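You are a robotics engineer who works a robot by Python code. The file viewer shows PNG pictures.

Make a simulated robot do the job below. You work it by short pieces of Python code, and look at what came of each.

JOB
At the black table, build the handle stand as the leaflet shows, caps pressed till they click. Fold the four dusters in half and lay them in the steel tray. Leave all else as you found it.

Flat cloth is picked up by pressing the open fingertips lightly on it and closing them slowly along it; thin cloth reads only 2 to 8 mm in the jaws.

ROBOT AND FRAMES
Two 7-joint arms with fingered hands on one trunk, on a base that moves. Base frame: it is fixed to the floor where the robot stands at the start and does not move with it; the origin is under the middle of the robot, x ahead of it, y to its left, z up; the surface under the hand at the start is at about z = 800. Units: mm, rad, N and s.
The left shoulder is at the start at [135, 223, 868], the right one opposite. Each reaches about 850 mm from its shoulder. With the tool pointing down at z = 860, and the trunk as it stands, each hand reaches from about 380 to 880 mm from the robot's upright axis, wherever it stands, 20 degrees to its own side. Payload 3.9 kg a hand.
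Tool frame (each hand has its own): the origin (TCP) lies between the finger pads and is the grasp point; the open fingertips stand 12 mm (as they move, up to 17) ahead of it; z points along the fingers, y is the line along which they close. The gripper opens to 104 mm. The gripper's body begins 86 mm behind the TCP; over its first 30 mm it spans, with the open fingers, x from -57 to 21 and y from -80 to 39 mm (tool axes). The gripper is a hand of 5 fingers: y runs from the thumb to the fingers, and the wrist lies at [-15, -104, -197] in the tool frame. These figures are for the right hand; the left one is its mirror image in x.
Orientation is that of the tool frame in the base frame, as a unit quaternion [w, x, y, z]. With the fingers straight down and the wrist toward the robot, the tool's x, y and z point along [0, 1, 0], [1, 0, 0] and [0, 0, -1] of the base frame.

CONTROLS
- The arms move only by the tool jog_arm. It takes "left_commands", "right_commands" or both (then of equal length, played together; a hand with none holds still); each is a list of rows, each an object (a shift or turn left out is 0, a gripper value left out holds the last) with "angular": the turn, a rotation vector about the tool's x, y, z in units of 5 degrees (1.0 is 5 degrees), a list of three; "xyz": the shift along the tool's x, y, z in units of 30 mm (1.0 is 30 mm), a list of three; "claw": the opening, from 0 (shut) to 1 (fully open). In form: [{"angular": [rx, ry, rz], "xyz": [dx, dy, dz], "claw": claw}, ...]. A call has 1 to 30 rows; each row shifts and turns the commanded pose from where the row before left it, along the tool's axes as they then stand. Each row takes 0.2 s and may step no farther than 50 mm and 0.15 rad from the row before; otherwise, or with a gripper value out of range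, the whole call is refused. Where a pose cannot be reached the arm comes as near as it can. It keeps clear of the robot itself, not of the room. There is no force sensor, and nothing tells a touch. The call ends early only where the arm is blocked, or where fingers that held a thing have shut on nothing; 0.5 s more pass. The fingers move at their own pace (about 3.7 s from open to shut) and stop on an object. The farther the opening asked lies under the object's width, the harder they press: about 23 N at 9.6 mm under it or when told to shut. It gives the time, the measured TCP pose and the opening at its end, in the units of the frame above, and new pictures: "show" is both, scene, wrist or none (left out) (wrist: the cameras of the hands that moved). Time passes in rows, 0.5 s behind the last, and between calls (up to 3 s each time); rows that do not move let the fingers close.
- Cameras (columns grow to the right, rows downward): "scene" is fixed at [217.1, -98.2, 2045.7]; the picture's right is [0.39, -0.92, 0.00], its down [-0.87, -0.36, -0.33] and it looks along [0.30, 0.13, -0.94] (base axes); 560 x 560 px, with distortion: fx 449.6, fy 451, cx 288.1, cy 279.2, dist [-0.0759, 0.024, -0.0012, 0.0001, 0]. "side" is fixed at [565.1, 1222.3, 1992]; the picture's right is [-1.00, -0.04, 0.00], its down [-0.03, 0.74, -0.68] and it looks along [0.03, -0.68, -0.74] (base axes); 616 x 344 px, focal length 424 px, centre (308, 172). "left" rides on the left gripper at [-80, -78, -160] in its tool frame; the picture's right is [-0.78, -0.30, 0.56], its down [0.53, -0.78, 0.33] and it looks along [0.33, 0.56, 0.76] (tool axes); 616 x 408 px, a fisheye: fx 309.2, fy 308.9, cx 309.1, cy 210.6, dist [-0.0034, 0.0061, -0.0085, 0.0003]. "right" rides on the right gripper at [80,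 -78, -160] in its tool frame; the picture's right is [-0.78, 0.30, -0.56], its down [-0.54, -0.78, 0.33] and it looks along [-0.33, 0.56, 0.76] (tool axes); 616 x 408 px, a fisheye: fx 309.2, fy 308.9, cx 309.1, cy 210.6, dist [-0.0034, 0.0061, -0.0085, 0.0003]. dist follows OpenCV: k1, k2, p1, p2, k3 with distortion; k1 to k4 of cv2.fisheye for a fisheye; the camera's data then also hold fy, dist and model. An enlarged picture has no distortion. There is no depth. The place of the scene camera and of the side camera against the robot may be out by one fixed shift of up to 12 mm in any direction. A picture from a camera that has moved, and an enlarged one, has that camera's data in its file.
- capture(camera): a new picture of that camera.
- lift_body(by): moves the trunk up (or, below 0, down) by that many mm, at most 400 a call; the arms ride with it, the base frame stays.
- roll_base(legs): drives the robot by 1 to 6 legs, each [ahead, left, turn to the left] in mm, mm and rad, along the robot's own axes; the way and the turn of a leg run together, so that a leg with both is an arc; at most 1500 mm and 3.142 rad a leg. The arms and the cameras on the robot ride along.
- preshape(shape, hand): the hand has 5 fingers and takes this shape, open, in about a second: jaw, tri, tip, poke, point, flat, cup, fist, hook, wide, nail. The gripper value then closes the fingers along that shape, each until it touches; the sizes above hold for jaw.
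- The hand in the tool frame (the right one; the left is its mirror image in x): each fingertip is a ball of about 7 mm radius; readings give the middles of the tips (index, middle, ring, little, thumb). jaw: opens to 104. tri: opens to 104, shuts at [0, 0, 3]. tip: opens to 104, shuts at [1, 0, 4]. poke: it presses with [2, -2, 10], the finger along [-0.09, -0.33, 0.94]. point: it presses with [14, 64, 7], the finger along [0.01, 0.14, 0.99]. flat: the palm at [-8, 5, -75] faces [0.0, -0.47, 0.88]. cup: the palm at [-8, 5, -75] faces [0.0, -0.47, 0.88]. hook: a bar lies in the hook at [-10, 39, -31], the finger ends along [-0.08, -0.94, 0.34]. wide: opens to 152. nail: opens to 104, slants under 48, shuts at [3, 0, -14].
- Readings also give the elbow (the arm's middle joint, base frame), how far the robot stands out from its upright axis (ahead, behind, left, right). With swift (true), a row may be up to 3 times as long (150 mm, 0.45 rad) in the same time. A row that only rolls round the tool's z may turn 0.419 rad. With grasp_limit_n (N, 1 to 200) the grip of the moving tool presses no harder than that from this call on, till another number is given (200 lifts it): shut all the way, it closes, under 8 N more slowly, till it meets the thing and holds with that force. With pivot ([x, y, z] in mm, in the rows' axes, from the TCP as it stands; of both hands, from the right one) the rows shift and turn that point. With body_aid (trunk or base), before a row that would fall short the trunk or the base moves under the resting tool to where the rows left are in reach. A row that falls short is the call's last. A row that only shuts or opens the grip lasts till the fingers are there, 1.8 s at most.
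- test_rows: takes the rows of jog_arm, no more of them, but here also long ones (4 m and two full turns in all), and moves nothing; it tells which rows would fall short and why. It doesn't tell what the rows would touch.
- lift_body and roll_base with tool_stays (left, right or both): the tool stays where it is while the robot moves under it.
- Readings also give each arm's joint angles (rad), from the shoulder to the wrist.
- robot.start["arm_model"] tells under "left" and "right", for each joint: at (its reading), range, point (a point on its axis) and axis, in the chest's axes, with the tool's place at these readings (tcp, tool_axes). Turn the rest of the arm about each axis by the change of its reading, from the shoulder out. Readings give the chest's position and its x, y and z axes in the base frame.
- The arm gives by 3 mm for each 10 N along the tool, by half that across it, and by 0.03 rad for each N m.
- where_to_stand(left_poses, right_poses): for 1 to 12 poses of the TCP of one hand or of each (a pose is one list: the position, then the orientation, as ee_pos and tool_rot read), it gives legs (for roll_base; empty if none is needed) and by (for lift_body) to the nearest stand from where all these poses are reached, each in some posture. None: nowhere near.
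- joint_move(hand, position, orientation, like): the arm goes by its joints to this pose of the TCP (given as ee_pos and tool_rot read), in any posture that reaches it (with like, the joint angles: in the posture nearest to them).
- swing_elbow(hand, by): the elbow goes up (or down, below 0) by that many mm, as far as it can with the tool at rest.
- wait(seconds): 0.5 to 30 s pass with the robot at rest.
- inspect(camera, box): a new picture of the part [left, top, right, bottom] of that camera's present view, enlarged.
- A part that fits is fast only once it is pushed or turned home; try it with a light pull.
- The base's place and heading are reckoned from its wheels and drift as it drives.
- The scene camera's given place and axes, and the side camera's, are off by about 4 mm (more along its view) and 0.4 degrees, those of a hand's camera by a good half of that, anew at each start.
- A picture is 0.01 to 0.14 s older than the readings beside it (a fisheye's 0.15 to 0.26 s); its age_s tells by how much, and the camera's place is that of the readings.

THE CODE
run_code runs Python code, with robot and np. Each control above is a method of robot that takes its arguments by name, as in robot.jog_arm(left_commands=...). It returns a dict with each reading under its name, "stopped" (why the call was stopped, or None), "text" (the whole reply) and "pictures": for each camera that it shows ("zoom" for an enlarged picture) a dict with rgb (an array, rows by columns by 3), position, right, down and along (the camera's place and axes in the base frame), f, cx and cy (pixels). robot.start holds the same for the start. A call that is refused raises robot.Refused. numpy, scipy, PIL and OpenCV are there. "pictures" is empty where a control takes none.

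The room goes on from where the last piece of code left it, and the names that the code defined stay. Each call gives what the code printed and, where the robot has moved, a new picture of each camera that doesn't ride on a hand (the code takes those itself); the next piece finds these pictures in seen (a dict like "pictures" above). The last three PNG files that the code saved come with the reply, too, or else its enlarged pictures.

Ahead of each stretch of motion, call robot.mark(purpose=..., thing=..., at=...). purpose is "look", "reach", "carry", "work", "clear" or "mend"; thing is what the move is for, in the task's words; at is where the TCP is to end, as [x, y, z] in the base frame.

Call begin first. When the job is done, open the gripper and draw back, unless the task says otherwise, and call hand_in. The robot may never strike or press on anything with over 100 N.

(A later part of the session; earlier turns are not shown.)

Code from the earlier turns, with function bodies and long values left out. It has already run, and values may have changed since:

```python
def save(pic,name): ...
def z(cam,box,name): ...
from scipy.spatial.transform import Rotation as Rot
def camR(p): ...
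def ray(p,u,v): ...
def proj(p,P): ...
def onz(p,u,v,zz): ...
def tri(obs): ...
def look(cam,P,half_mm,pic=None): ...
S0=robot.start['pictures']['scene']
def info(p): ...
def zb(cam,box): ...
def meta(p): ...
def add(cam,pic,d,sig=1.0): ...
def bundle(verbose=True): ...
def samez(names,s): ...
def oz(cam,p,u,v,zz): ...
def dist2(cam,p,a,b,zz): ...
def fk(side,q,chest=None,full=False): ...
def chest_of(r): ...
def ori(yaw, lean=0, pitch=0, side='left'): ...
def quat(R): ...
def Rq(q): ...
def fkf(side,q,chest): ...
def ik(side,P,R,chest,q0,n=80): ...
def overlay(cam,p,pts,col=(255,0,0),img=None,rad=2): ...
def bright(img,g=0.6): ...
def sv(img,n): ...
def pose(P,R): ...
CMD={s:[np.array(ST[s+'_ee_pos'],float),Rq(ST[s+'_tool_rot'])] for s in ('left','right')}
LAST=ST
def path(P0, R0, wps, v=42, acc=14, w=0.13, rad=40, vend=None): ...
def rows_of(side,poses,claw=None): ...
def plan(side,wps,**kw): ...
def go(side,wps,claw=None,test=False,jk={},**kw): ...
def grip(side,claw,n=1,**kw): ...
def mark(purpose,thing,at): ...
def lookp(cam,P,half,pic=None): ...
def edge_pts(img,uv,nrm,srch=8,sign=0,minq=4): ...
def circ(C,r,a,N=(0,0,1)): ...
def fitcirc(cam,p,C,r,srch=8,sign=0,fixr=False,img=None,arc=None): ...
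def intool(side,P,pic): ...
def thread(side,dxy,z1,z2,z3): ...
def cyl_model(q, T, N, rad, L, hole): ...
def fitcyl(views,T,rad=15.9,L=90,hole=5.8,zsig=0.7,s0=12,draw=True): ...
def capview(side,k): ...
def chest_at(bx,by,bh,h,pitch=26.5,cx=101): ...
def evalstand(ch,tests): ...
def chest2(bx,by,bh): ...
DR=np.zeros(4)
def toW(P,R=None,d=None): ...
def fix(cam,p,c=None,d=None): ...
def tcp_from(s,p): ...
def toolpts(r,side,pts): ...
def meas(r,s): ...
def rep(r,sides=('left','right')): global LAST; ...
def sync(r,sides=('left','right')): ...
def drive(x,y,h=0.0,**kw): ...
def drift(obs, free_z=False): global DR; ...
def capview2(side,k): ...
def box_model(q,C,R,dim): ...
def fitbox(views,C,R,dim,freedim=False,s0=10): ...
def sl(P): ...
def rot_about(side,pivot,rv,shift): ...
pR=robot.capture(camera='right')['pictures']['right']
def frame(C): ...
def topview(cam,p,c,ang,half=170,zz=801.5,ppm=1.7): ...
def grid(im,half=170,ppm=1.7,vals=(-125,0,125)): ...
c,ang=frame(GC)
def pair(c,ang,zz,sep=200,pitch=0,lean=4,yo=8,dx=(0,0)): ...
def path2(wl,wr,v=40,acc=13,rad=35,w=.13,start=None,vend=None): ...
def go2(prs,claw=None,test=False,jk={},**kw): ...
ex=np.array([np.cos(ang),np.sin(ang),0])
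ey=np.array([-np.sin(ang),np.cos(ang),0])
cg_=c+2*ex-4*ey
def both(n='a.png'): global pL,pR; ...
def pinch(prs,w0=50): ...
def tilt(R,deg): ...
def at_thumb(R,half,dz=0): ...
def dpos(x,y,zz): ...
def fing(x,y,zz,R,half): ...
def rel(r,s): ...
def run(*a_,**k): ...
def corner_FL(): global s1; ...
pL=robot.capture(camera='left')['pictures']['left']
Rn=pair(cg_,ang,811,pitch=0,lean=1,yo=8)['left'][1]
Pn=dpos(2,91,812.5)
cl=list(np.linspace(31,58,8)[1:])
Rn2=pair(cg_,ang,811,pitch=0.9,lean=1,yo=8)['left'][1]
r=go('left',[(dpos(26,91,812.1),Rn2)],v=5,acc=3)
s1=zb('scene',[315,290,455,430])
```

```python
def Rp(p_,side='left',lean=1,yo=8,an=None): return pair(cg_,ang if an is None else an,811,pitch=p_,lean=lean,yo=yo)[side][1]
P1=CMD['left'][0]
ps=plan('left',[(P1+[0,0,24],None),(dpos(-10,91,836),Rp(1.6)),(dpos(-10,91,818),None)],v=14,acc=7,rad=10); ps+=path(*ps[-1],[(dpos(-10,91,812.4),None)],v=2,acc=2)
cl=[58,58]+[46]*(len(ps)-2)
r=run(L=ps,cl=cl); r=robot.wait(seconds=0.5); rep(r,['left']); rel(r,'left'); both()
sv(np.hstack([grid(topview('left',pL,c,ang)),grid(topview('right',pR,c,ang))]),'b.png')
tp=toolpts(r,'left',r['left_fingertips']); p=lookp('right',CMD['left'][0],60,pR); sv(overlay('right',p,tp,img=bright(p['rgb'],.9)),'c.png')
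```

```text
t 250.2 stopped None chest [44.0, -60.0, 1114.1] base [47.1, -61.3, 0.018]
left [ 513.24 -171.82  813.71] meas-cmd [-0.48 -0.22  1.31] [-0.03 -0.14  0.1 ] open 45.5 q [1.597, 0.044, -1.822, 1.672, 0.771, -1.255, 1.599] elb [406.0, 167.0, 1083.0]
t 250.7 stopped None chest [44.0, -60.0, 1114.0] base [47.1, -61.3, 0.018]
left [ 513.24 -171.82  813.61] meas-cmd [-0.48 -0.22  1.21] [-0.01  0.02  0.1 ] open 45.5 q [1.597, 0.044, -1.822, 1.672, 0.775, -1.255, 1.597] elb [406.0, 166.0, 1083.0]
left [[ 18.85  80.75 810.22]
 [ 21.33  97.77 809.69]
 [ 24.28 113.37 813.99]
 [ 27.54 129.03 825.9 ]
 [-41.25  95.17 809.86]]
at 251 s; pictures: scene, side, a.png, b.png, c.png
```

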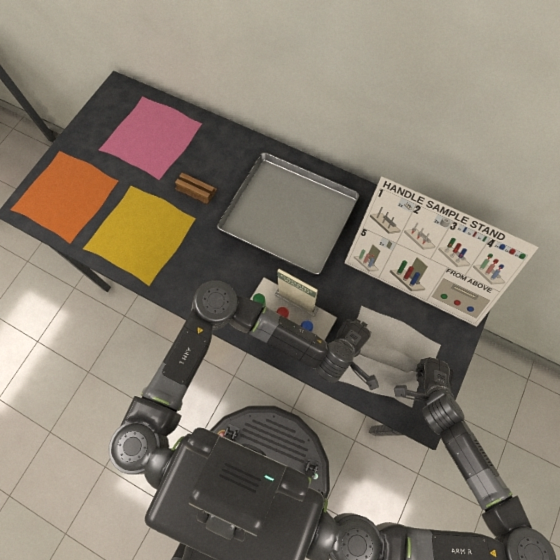

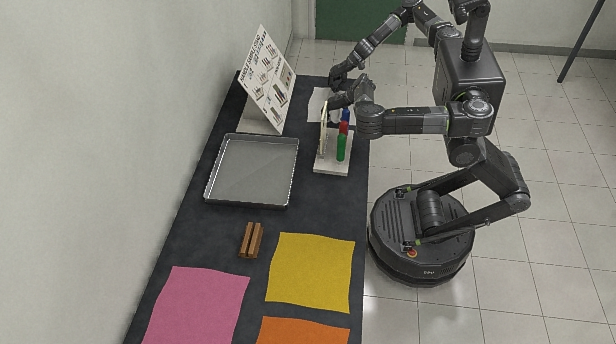

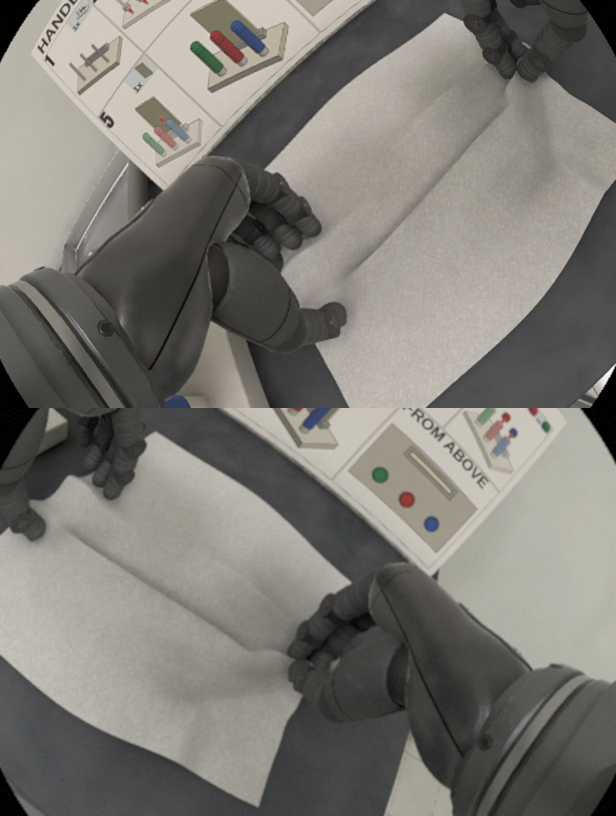

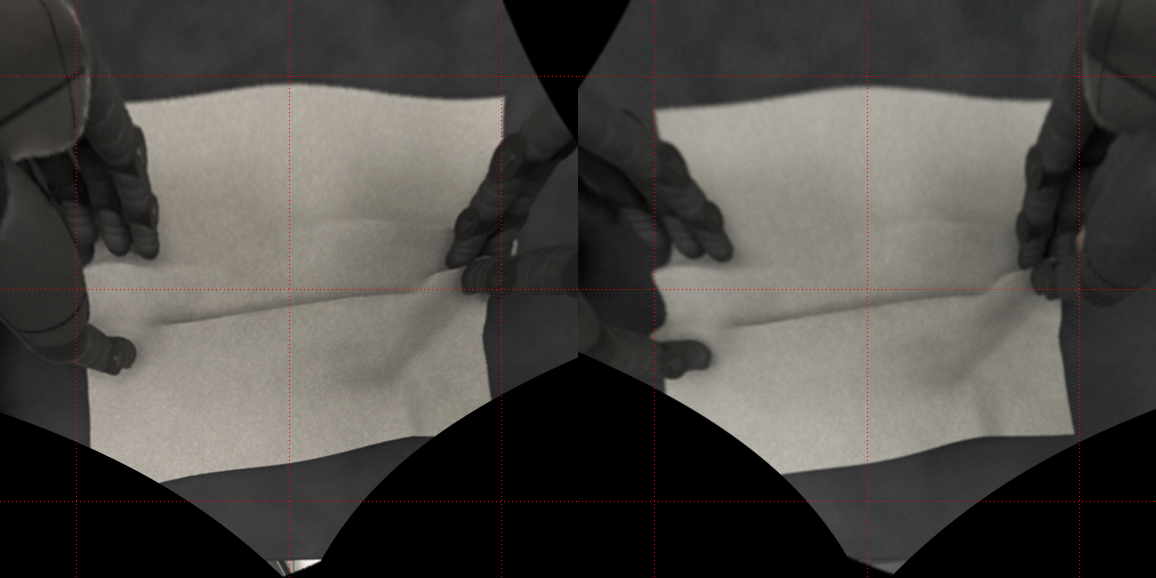

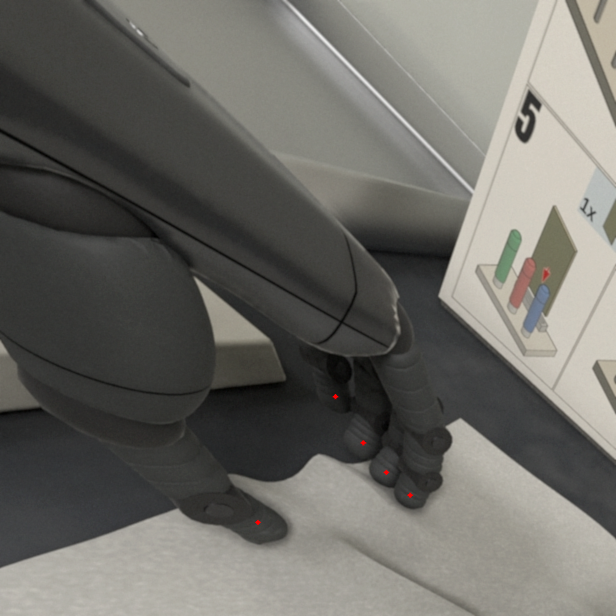

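```python
def closing(P0,Rf,w0,p0,share=0.8,z1=-1.0,p1=4.0,n=None):
    n=n or int(w0/4.5); ps=[]; cl=[]
    for i in range(1,n+1):
        f=i/n; R=Rf(p0+(p1-p0)*f**1.5); y=R[:,1].copy(); y[2]=0; y/=np.linalg.norm(y)
        ps.append((P0+y*share*w0/2*f+[0,0,z1*f],R)); cl.append(w0*(1-f))
    return ps+[ps[-1]]*2,cl+[0,0]
mark('work','grey duster',dpos(8,89,812))
ps,cl=closing(CMD['left'][0],Rp,46,1.6)
r=run(L=ps,cl=cl,grasp_limit_n=200); rel(r,'left'); print(r['left_fingertips']); both()
s1=zb('scene',[315,290,455,430]); sv(grid(topview('scene',s1,c,ang)),'b.png')
tp=toolpts(r,'left',r['left_fingertips']); p=lookp('right',CMD['left'][0],60,pR); sv(overlay('right',p,tp,img=bright(p['rgb'],.9)),'c.png')
```

```text
t 253.7 stopped None chest [43.5, -60.0, 1114.0] base [47.1, -61.3, 0.018]
left [ 529.53 -177.35  812.21] meas-cmd [-2.05 -1.29  0.81] [ 0.03 -0.1  -0.29] open 5.6 q [1.6, 0.024, -1.841, 1.621, 0.74, -1.222, 1.593] elb [406.0, 160.0, 1084.0]
left [[ 16.83  80.63 809.54]
 [ 16.24  96.28 810.13]
 [ 15.18 112.93 812.18]
 [ 19.1  129.11 824.5 ]
 [  2.8   87.75 812.05]]
[[-4.7, 11.1, 3.5], [10.7, 8.3, 2.6], [27.0, 5.0, 0.2], [43.5, 7.4, -12.1], [0.3, -3.6, -0.1]]
at 254 s; pictures: scene, side, a.png, b.png, c.png
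```

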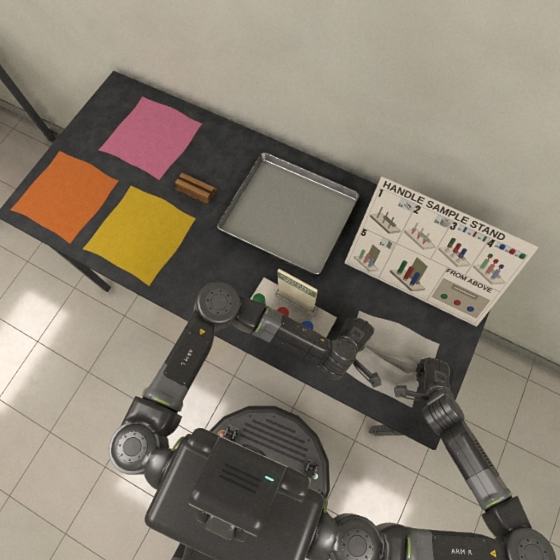

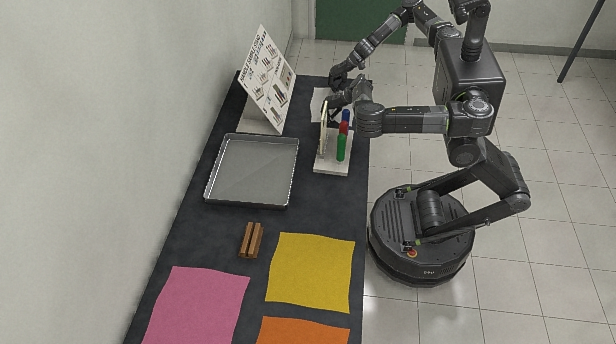

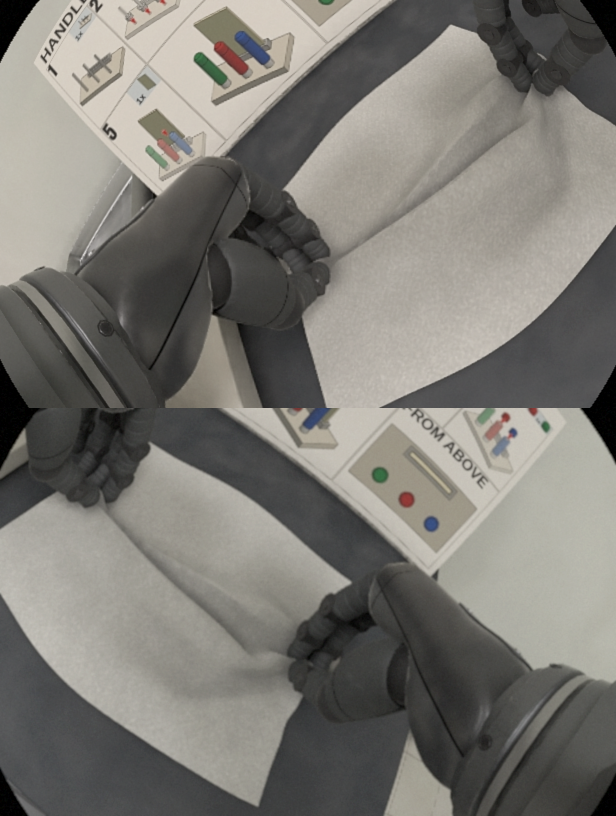

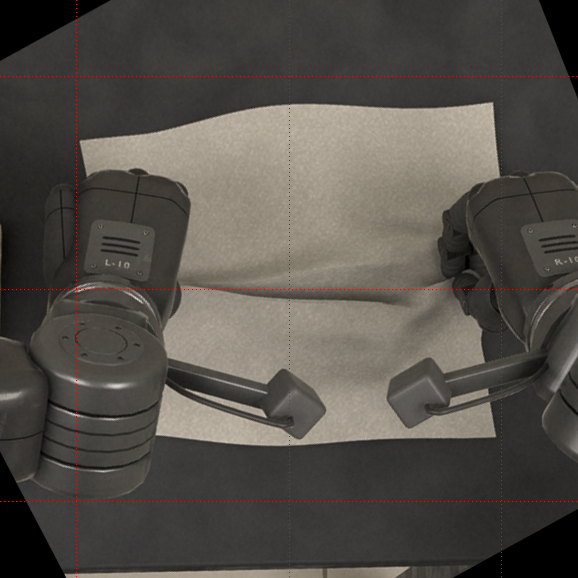

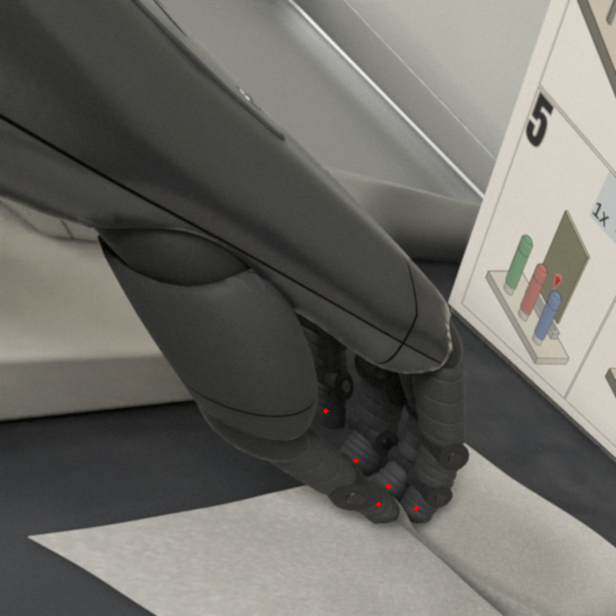

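```python
cc=dpos(4,-8,0)
mark('work','grey duster',dpos(30,87,965))
def pair_(cxy,an,zz,**k): return pair(np.array([cxy[0],cxy[1],0]),an,zz,**{**dict(sep=191,lean=2.5,yo=8),**k})
r=go2([pair_(cc,ang,860)],v=14,acc=5); both()
assert r['left_opening']>1 and r['right_opening']>1
r=go2([pair_(dpos(30,-8,0),ang,965)],v=24,acc=8)
r=robot.wait(seconds=0.5); rep(r); both('b.png')
d1=zb('side',[270,40,400,140]); sv(bright(d1['rgb'],.8),'c.png')
```

```text
t 255.6 stopped None chest [44.8, -60.1, 1113.5] base [47.1, -61.3, 0.018]
left [ 526.33 -176.74  859.41] meas-cmd [-0.95 -0.2  -0.59] [ 0.26 -0.26 -0.07] open 3.3 q [1.679, 0.054, -1.752, 1.646, 0.911, -1.25, 1.511] elb [408.0, 170.0, 1111.0]
right [ 507.62 -367.41  861.51] meas-cmd [ 0.26 -0.91  1.51] [-0.07  0.11  0.16] open 5.3 q [1.651, 1.361, -1.733, 2.138, -2.166, 0.963, -2.175] elb [180.0, -595.0, 1106.0]
t 257.4 stopped None chest [44.8, -60.1, 1114.2] base [47.1, -61.3, 0.018]
left [ 551.43 -179.49  964.01] meas-cmd [-1.71 -0.23 -0.99] [ 0.26 -0.26 -0.07] open 3.3 q [1.827, 0.052, -1.6, 1.548, 1.117, -1.323, 1.33] elb [403.0, 169.0, 1163.0]
right [ 533.61 -369.36  967.01] meas-cmd [ 0.4  -0.14  2.01] [-0.07  0.11  0.16] open 5.3 q [1.822, 1.302, -1.569, 2.042, -1.878, 1.183, -2.346] elb [197.0, -589.0, 1128.0]
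t 258.3 stopped None chest [44.8, -60.2, 1114.2] base [47.1, -61.3, 0.018]
left [ 551.63 -179.39  963.91] meas-cmd [-1.51 -0.13 -1.09] [ 0.26 -0.26 -0.07] open 3.3 q [1.827, 0.052, -1.6, 1.548, 1.115, -1.323, 1.33] elb [403.0, 169.0, 1163.0]
right [ 533.31 -369.96  966.31] meas-cmd [ 0.1  -0.74  1.31] [-0.07  0.11  0.16] open 5.3 q [1.82, 1.304, -1.569, 2.044, -1.88, 1.183, -2.346] elb [196.0, -589.0, 1127.0]
at 259 s; pictures: scene, side, a.png, b.png, c.png
```

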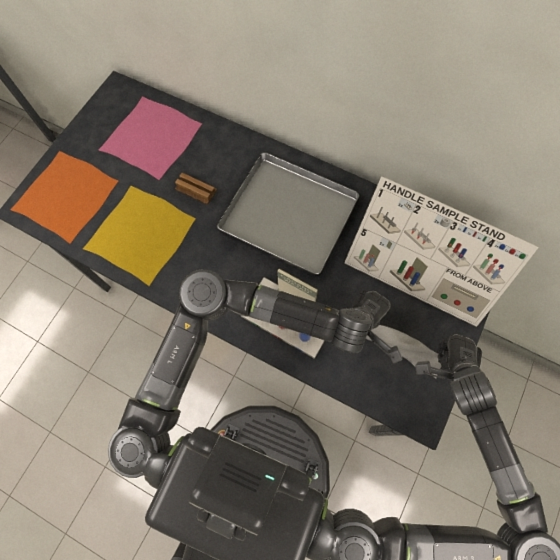

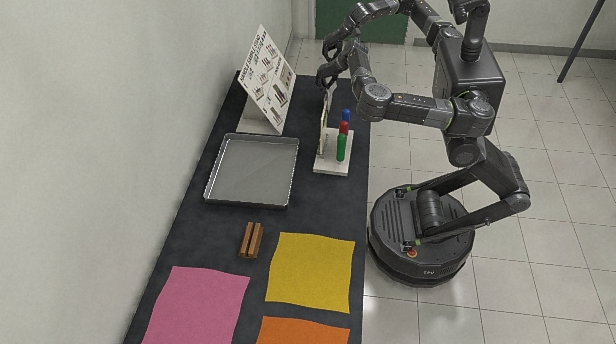

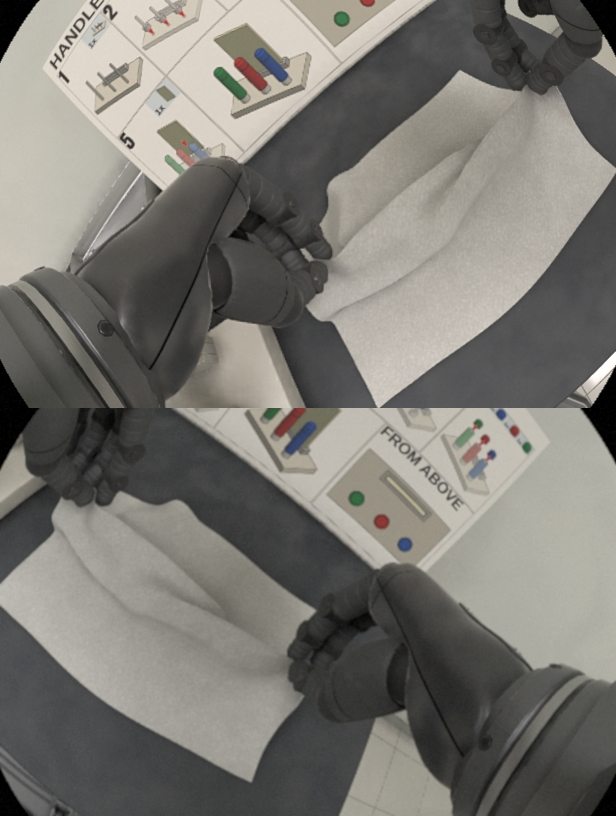

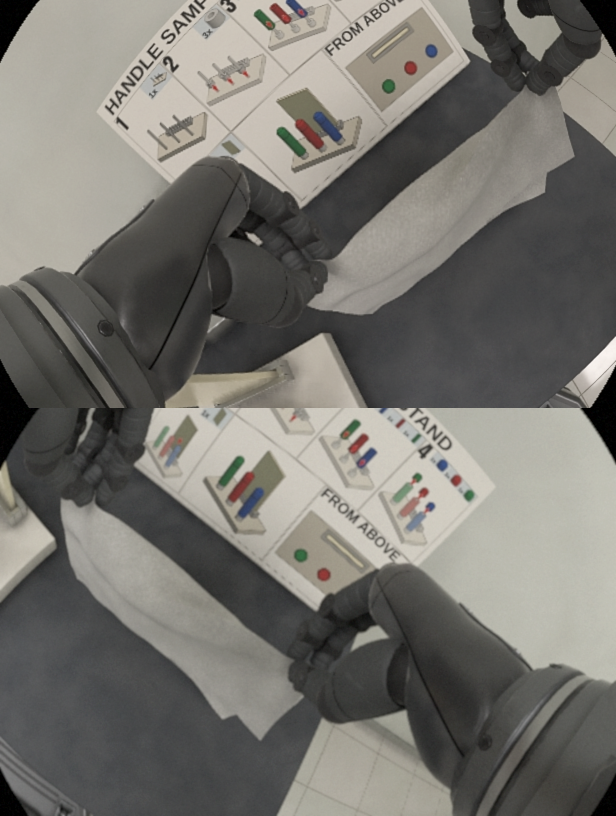

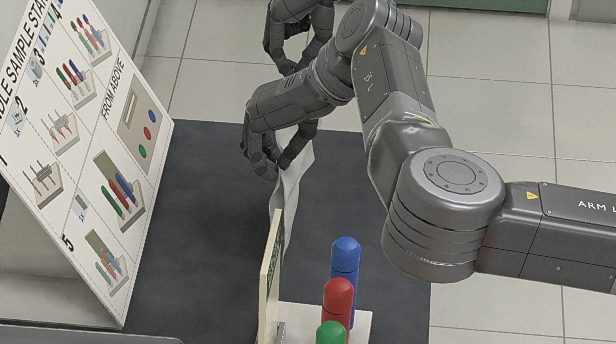

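```python
M=(CMD['left'][0]+CMD['right'][0])/2-[0,0,70]
h1=zb('left',[290,60,600,340]); sv(bright(h1['rgb'],.8),'a.png')
h2=zb('right',[30,70,330,350]); sv(bright(h2['rgb'],.8),'b.png')
h3=lookp('scene',M,170,S0); sv(bright(h3['rgb'],.8),'c.png')
```

```text
at 259 s; pictures: a.png, b.png, c.png
```

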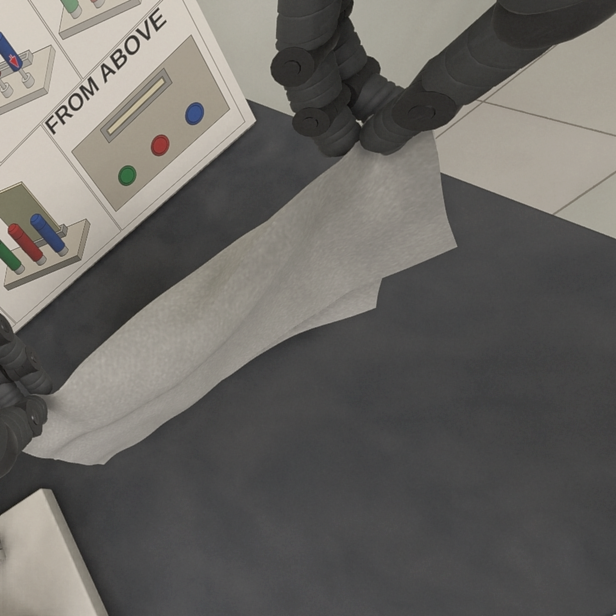

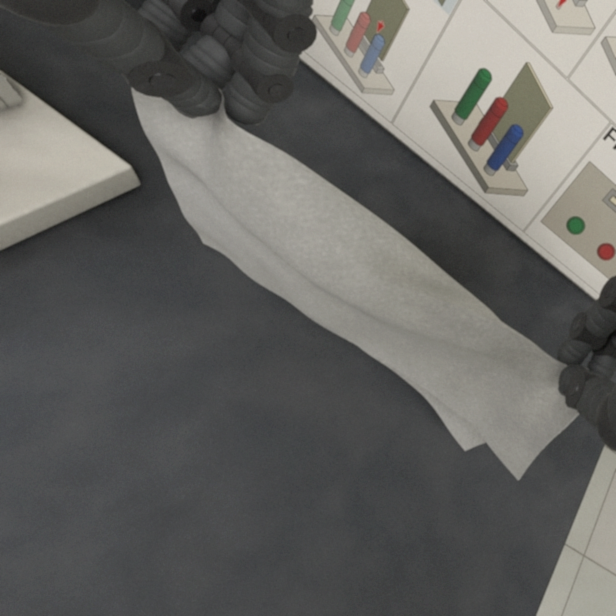

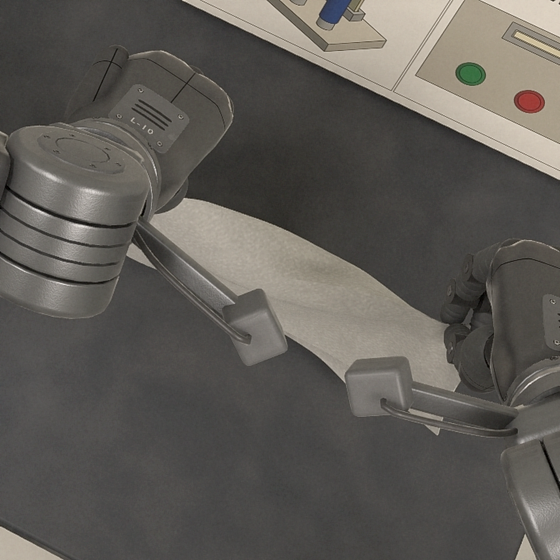

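```python
f1,f2=fix('left',h1),fix('right',h2)
def rl(P): return np.array([(P-c)@ex,(P-c)@ey,P[2]])
for n,a_,b_ in [('FR',(457,246),(519,479)),('BR',(376,308),(465,450)),('FL',(104,464),(204,243))]:
    X,e=tri([(f1,*a_),(f2,*b_)]); print(n,rl(X),e)
rel(LAST,'left'); rel(LAST,'right')
```

```text
FR [  -1.11 -133.42  870.74] [0.43 0.43]
BR [   3.15 -101.26  834.  ] [0.4 0.4]
FL [ 20.46 108.29 823.84] [0.28 0.28]
left [[ 38.12  79.46 960.68]
 [ 38.46  97.51 960.69]
 [ 34.62 113.88 962.38]
 [ 38.49 130.09 975.06]
 [ 26.82  88.14 963.38]]
right [[  39.29  -93.88  962.97]
 [  36.83 -111.27  964.16]
 [  28.86 -132.2  1031.71]
 [  31.15 -143.9  1034.11]
 [  28.02 -100.47  965.98]]
at 259 s; pictures: none, as the robot has not moved
```

```python
mark('mend','grey duster',dpos(132,80,818))
r=go2([pair_(dpos(-14,-14,0),ang,952),pair_(dpos(20,-14,0),ang,926),pair_(dpos(120,-14,0),ang,832),pair_(dpos(132,-14,0),ang,817)],v=18,acc=7,rad=14)
r=robot.wait(seconds=0.5); rep(r); both()
s1=zb('scene',[315,280,465,430]); sv(grid(topview('scene',s1,c+40*ex,ang)),'b.png')
sv(np.hstack([grid(topview('left',pL,c+40*ex,ang)),grid(topview('right',pR,c+40*ex,ang))]),'c.png')
```

```text
t 262.3 stopped None chest [45.5, -60.2, 1114.7] base [47.1, -61.3, 0.018]
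left [ 653.2  -196.35  817.21] meas-cmd [-0.76 -0.49  0.21] [-0.13 -0.13 -0.16] open 3.6 q [1.491, -0.124, -1.625, 0.972, 0.916, -1.019, 1.047] elb [398.0, 111.0, 1055.0]
right [ 634.29 -385.12  818.61] meas-cmd [0.25 0.7  1.61] [0.09 0.11 0.33] open 5.3 q [1.571, 1.052, -1.733, 1.59, -2.025, 0.775, -2.395] elb [270.0, -552.0, 1091.0]
t 262.8 stopped None chest [45.4, -60.1, 1114.7] base [47.1, -61.3, 0.018]
left [ 653.1  -196.35  817.11] meas-cmd [-0.86 -0.49  0.11] [-0.13 -0.13 -0.16] open 3.6 q [1.491, -0.124, -1.625, 0.972, 0.915, -1.019, 1.047] elb [398.0, 111.0, 1054.0]
right [ 634.19 -385.42  818.61] meas-cmd [0.15 0.4  1.61] [-0.07  0.11  0.16] open 5.3 q [1.571, 1.052, -1.733, 1.59, -2.025, 0.775, -2.393] elb [269.0, -552.0, 1091.0]
at 263 s; pictures: scene, side, a.png, b.png, c.png
```

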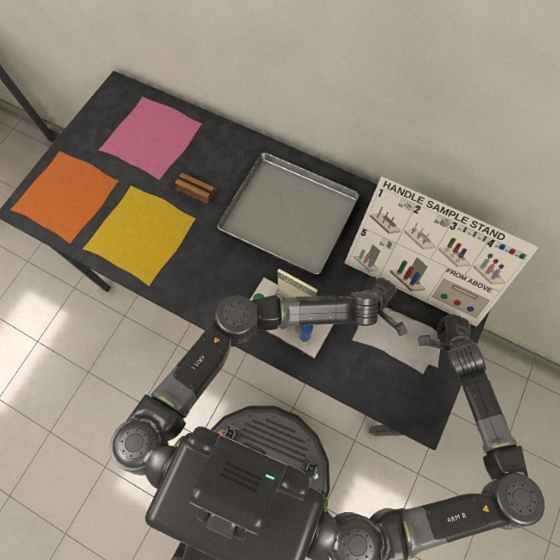

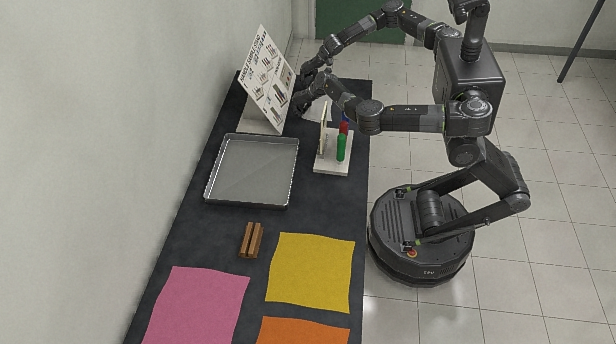

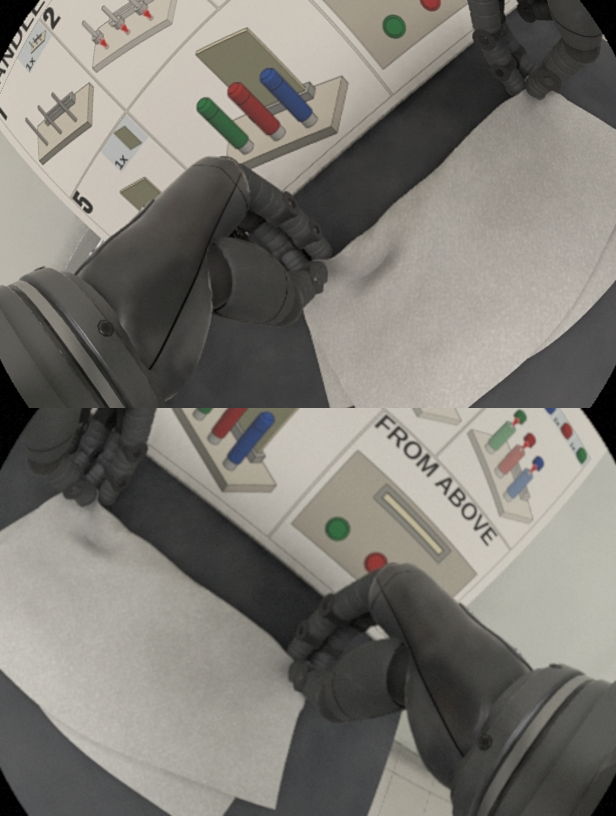

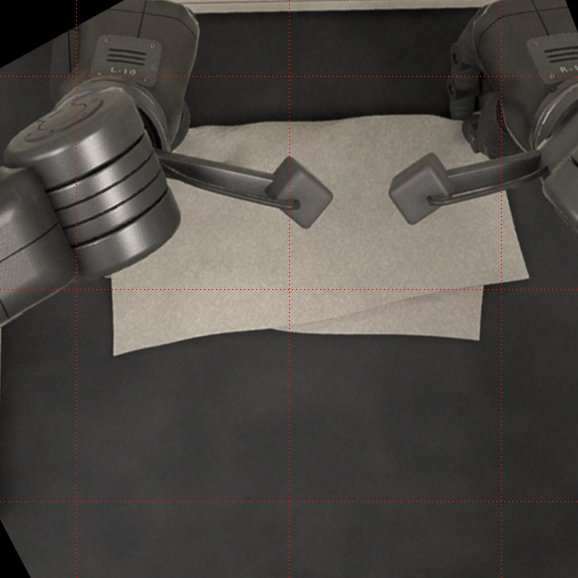

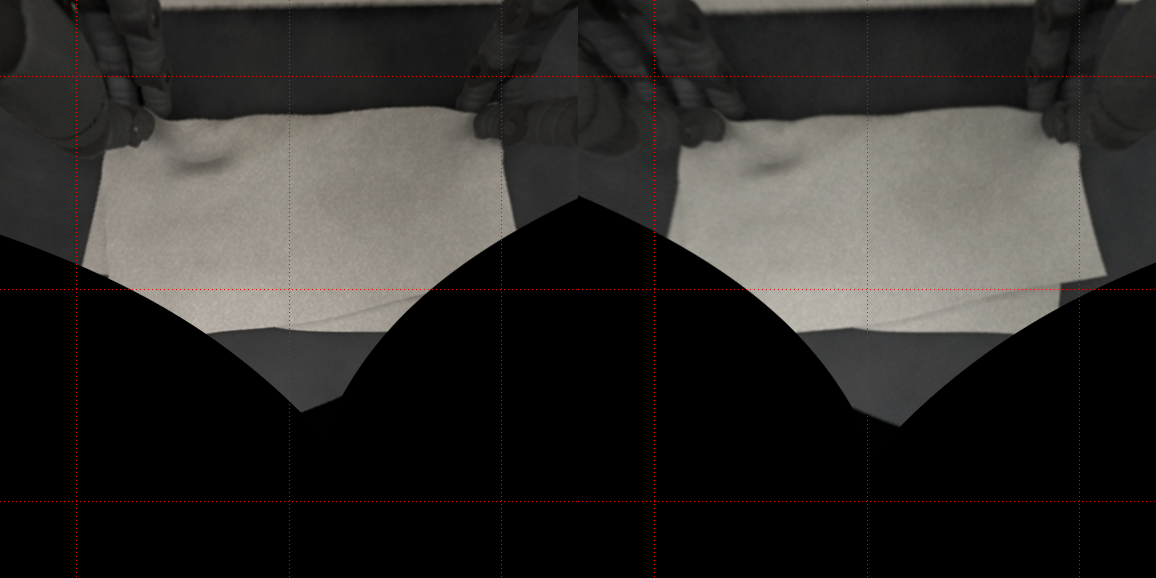

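```python
r=run(L=[tuple(CMD['left'])],R=[tuple(CMD['right'])],cl=24,cr=24)
def hand_at(side,thumb_xy,yaw,zz,w,pitch=1.8,lean=0):
    d=np.array([np.cos(np.radians(yaw)),np.sin(np.radians(yaw)),0]); P=np.array([thumb_xy[0],thumb_xy[1],zz])+d*(w/2+7)
    return P,Rot.from_rotvec(-np.cross([0,0,1],d)*np.radians(pitch)).as_matrix()@ori(yaw,lean,0,side)
a0=np.degrees(ang); W0=34
HL=lambda zz,p_=1.8: hand_at('left',dpos(13,84,0),a0-3,zz,W0,p_); HRr=lambda zz,p_=1.8: hand_at('right',dpos(54,-124,0),a0+13,zz,W0,p_)
up={s:(CMD[s][0]+[-6,0,36],None) for s in CMD}
mark('reach','grey duster',HL(812)[0])
r=go2([up,dict(left=HL(850),right=HRr(850))],claw=W0,v=26,acc=9,rad=16)
r=robot.preshape(shape='tri',hand='left'); rep(r,['left'])
s1=zb('scene',[315,280,465,430]); sv(grid(topview('scene',s1,c+40*ex,ang)),'b.png'); both()
sv(np.hstack([grid(topview('left',pL,c+40*ex,ang)),grid(topview('right',pR,c+40*ex,ang))]),'c.png')
```

```text
t 264.0 stopped None chest [45.5, -60.3, 1114.6] base [47.1, -61.3, 0.018]
left [ 653.6  -196.56  816.71] meas-cmd [-0.36 -0.69 -0.29] [-0.13 -0.13 -0.16] open 24.1 q [1.491, -0.126, -1.625, 0.969, 0.915, -1.018, 1.045] elb [397.0, 110.0, 1054.0]
right [ 634.69 -386.02  818.71] meas-cmd [ 0.65 -0.2   1.71] [-0.07  0.11  0.16] open 23.8 q [1.571, 1.052, -1.733, 1.588, -2.023, 0.775, -2.396] elb [269.0, -552.0, 1091.0]
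t 266.1 stopped None chest [45.1, -60.3, 1114.4] base [47.1, -61.3, 0.018]
left [ 558.72 -185.5   849.21] meas-cmd [-0.86 -0.78 -0.79] [0.14 0.   0.3 ] open 33.7 q [1.564, -0.017, -1.663, 1.482, 0.798, -1.349, 1.456] elb [405.0, 146.0, 1076.0]
right [ 579.48 -389.43  851.51] meas-cmd [ 0.71 -0.25  1.51] [ 0.04  0.18 -0.05] open 32.7 q [1.62, 1.229, -1.717, 1.852, -2.073, 0.836, -2.416] elb [220.0, -580.0, 1102.0]
t 267.0 stopped None chest [45.0, -60.3, 1114.4] base [47.1, -61.3, 0.018]
left [ 558.72 -185.5   849.51] meas-cmd [-0.86 -0.78 -0.49] [0.14 0.   0.13] open 99.3 q [1.564, -0.017, -1.663, 1.482, 0.799, -1.349, 1.454] elb [405.0, 146.0, 1076.0]
at 267 s; pictures: scene, side, b.png, a.png, c.png
```

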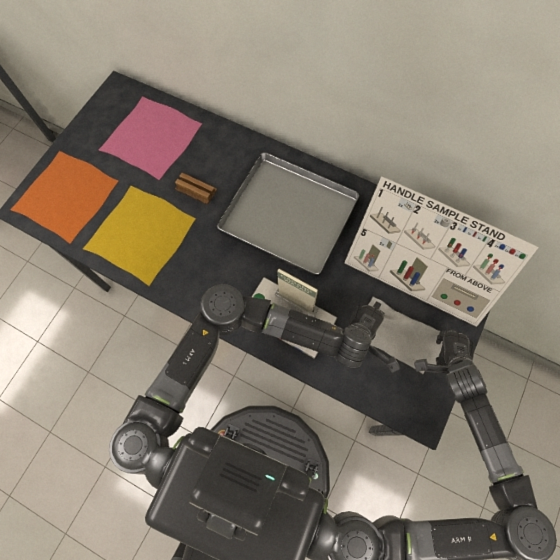

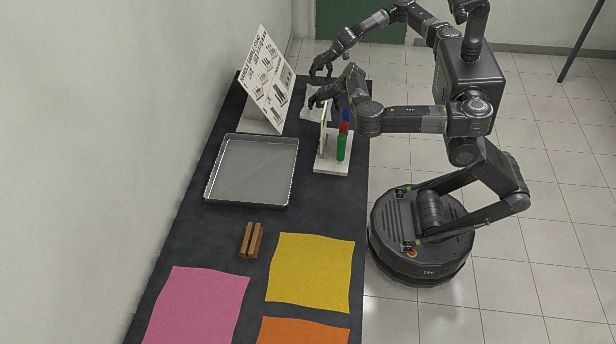

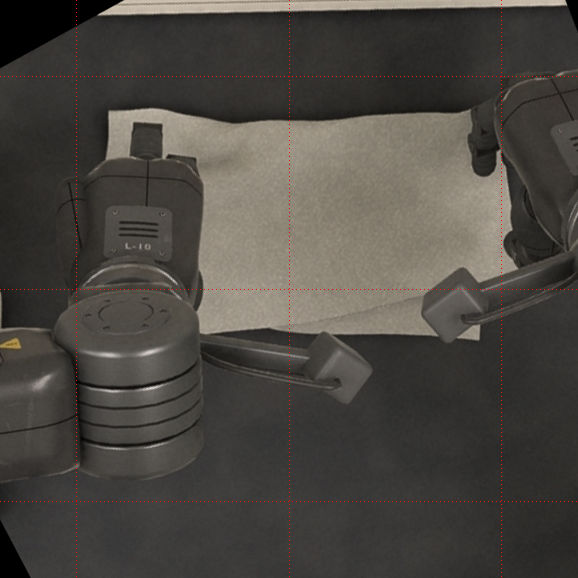

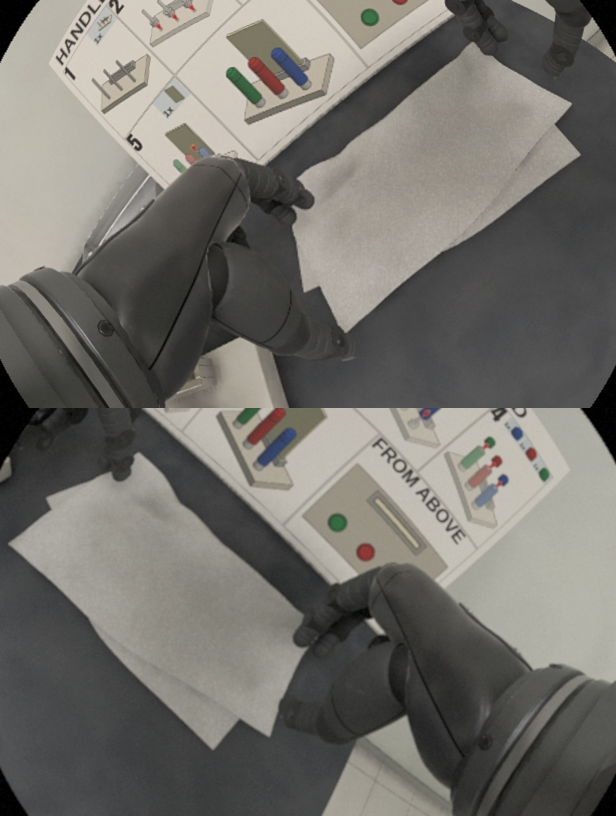

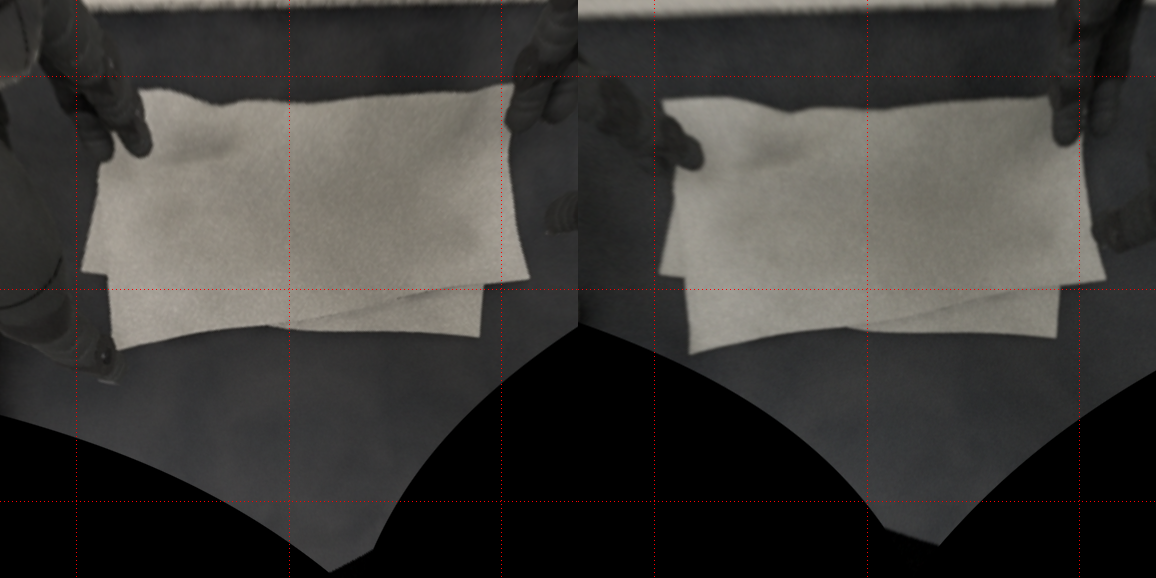

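```python
import inspect as _ins
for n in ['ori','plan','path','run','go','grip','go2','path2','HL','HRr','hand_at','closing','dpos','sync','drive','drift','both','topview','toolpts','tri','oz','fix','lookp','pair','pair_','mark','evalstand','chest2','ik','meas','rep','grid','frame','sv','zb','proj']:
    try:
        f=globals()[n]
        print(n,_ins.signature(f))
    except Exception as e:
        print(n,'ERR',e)
print(CMD)
print(W0 if 'W0' in globals() else None, a0 if 'a0' in globals() else None)
print(DR)
both('h0')
```

```text
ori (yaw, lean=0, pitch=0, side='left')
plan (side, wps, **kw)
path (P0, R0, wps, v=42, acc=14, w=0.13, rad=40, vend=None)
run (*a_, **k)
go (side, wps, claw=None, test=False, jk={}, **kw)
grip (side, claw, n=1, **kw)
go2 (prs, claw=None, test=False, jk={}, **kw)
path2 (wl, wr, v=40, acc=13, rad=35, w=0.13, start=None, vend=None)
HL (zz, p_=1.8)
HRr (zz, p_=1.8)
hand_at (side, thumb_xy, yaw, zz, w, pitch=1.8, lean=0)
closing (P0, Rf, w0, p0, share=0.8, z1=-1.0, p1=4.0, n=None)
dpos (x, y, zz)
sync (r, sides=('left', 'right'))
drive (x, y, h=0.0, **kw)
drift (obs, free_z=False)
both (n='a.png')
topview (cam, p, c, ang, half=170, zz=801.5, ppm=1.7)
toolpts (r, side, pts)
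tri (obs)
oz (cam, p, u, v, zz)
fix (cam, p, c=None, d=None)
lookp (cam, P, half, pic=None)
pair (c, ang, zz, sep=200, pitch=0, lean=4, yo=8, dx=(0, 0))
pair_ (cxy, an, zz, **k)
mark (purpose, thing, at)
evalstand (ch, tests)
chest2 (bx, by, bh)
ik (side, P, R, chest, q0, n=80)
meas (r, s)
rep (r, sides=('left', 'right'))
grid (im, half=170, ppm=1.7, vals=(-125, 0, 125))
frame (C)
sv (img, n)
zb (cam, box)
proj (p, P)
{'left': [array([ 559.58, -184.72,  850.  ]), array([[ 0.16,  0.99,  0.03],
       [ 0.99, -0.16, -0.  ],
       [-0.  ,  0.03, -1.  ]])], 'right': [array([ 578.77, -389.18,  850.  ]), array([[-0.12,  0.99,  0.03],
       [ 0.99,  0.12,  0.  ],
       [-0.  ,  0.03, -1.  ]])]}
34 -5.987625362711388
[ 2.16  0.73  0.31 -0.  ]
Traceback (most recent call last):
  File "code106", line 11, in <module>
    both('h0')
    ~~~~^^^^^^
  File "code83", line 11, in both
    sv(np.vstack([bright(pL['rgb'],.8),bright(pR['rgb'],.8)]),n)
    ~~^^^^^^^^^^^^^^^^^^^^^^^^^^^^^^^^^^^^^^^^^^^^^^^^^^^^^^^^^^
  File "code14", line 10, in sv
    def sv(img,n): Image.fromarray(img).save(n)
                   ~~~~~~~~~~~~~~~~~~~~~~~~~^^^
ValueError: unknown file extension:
at 267 s; pictures: none, as the robot has not moved
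```

```python
both('h0.png')
S=robot.capture(camera='scene')['pictures']['scene']
sv(S['rgb'],'s.png')
print(HL(850),HRr(850))
print(c,ang)
r=robot.capture(camera='side'); print(r.keys()); print(r['text'][:1500])
```

```text
(array([ 559.58, -184.72,  850.  ]), array([[ 0.16,  0.99,  0.03],
       [ 0.99, -0.16, -0.  ],
       [ 0.  ,  0.03, -1.  ]])) (array([ 578.77, -389.18,  850.  ]), array([[-0.12,  0.99,  0.03],
       [ 0.99,  0.12,  0.  ],
       [ 0.  ,  0.03, -1.  ]]))
[ 514.18 -263.15  801.5 ] -0.10450377695523341
dict_keys(['stopped', 'text', 'taken', 'pictures'])
taken
at 267 s; pictures: h0.png, s.png
```

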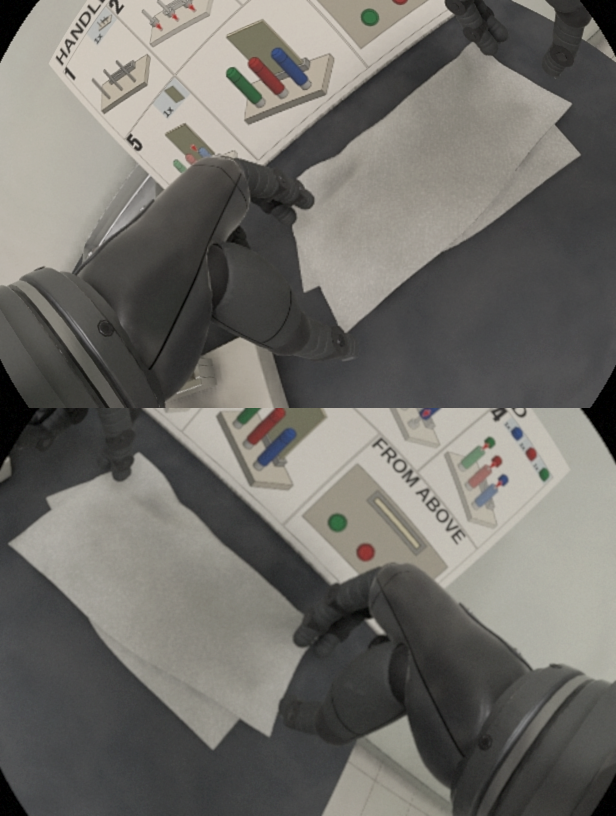

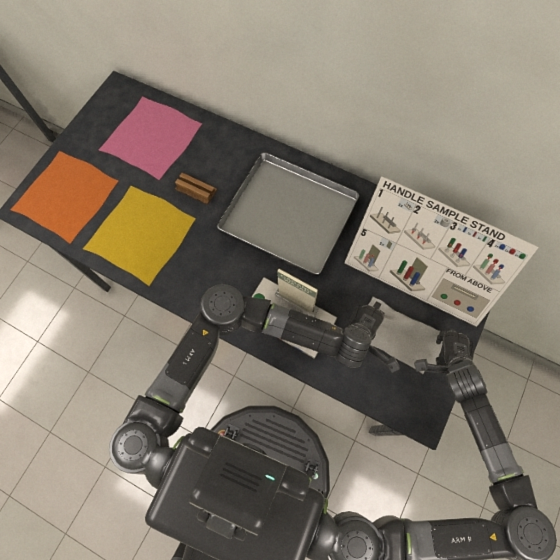

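```python
import cv2
tl=grid(topview('left',pL,c,ang)); tr=grid(topview('right',pR,c,ang))
ex=np.array([np.cos(ang),np.sin(ang),0]); ey=np.array([-np.sin(ang),np.cos(ang),0])
def topix(P,half=170,ppm=1.7):
    d=np.array(P)-c
    return (int(round((half-d@ey)*ppm)),int(round((half-d@ex)*ppm)))
for im in (tl,tr):
    for side,(P,R) in (('left',HL(813)),('right',HRr(813))):
        s=1 if side=='right' else -1
        for q in ([0,-(34/2+7.5),2],[6*s,34/2+7,3],[-11*s,34/2+7,4]):
            cv2.circle(im,topix(P+R@np.array(q)),12,(255,0,0),1)
sv(np.hstack([tl,tr]),'t.png')
```

```text
at 267 s; pictures: t.png
```

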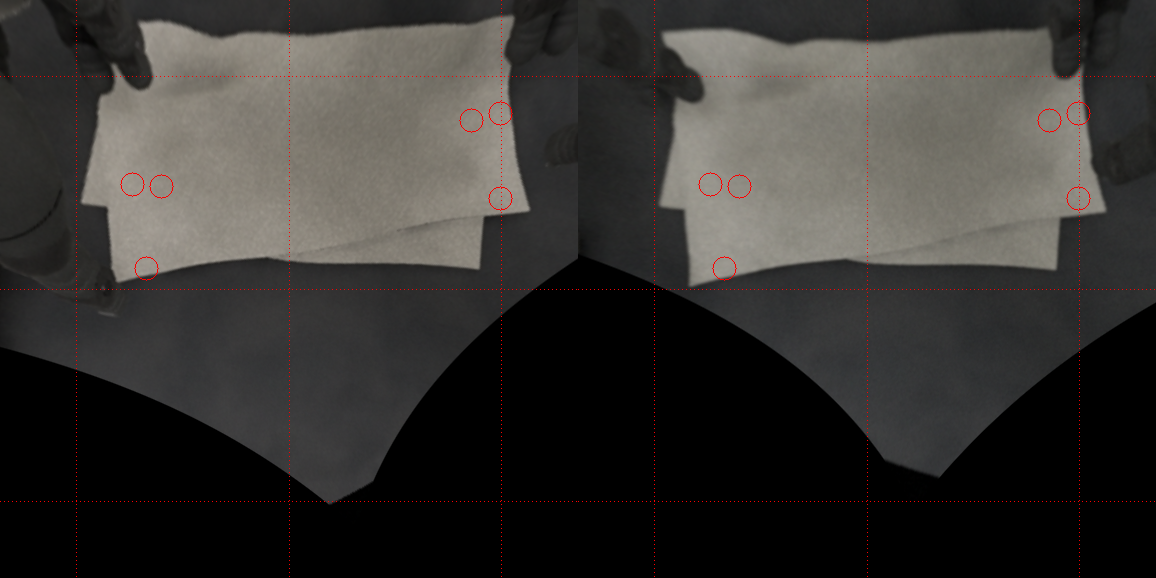

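```python
def HL(zz,p_=1.8): return hand_at('left',dpos(15,84,0)[:2],a0-3,zz,W0,p_)
print(HL(850)[0],CMD['left'][0],HRr(850)[0])
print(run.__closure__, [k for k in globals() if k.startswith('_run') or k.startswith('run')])
zs=list(np.linspace(850,824,12)[1:])+[820,817]
L=[HL(z) for z in zs]; Rr=[HRr(z-1.5*min(1,(850-z)/20)) for z in zs]
print(run(L=L,R=Rr,cl=34,cr=34,test=True))
```

```text
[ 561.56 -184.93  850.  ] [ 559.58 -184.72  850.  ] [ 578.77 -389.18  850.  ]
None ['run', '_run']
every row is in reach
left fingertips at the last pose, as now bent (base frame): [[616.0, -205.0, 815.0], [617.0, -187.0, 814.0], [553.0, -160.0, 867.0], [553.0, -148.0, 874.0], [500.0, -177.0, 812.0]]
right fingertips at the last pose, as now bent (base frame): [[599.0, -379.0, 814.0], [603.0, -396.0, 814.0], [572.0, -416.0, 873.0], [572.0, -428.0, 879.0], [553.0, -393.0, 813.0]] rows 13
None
at 267 s; pictures: scene, side
```

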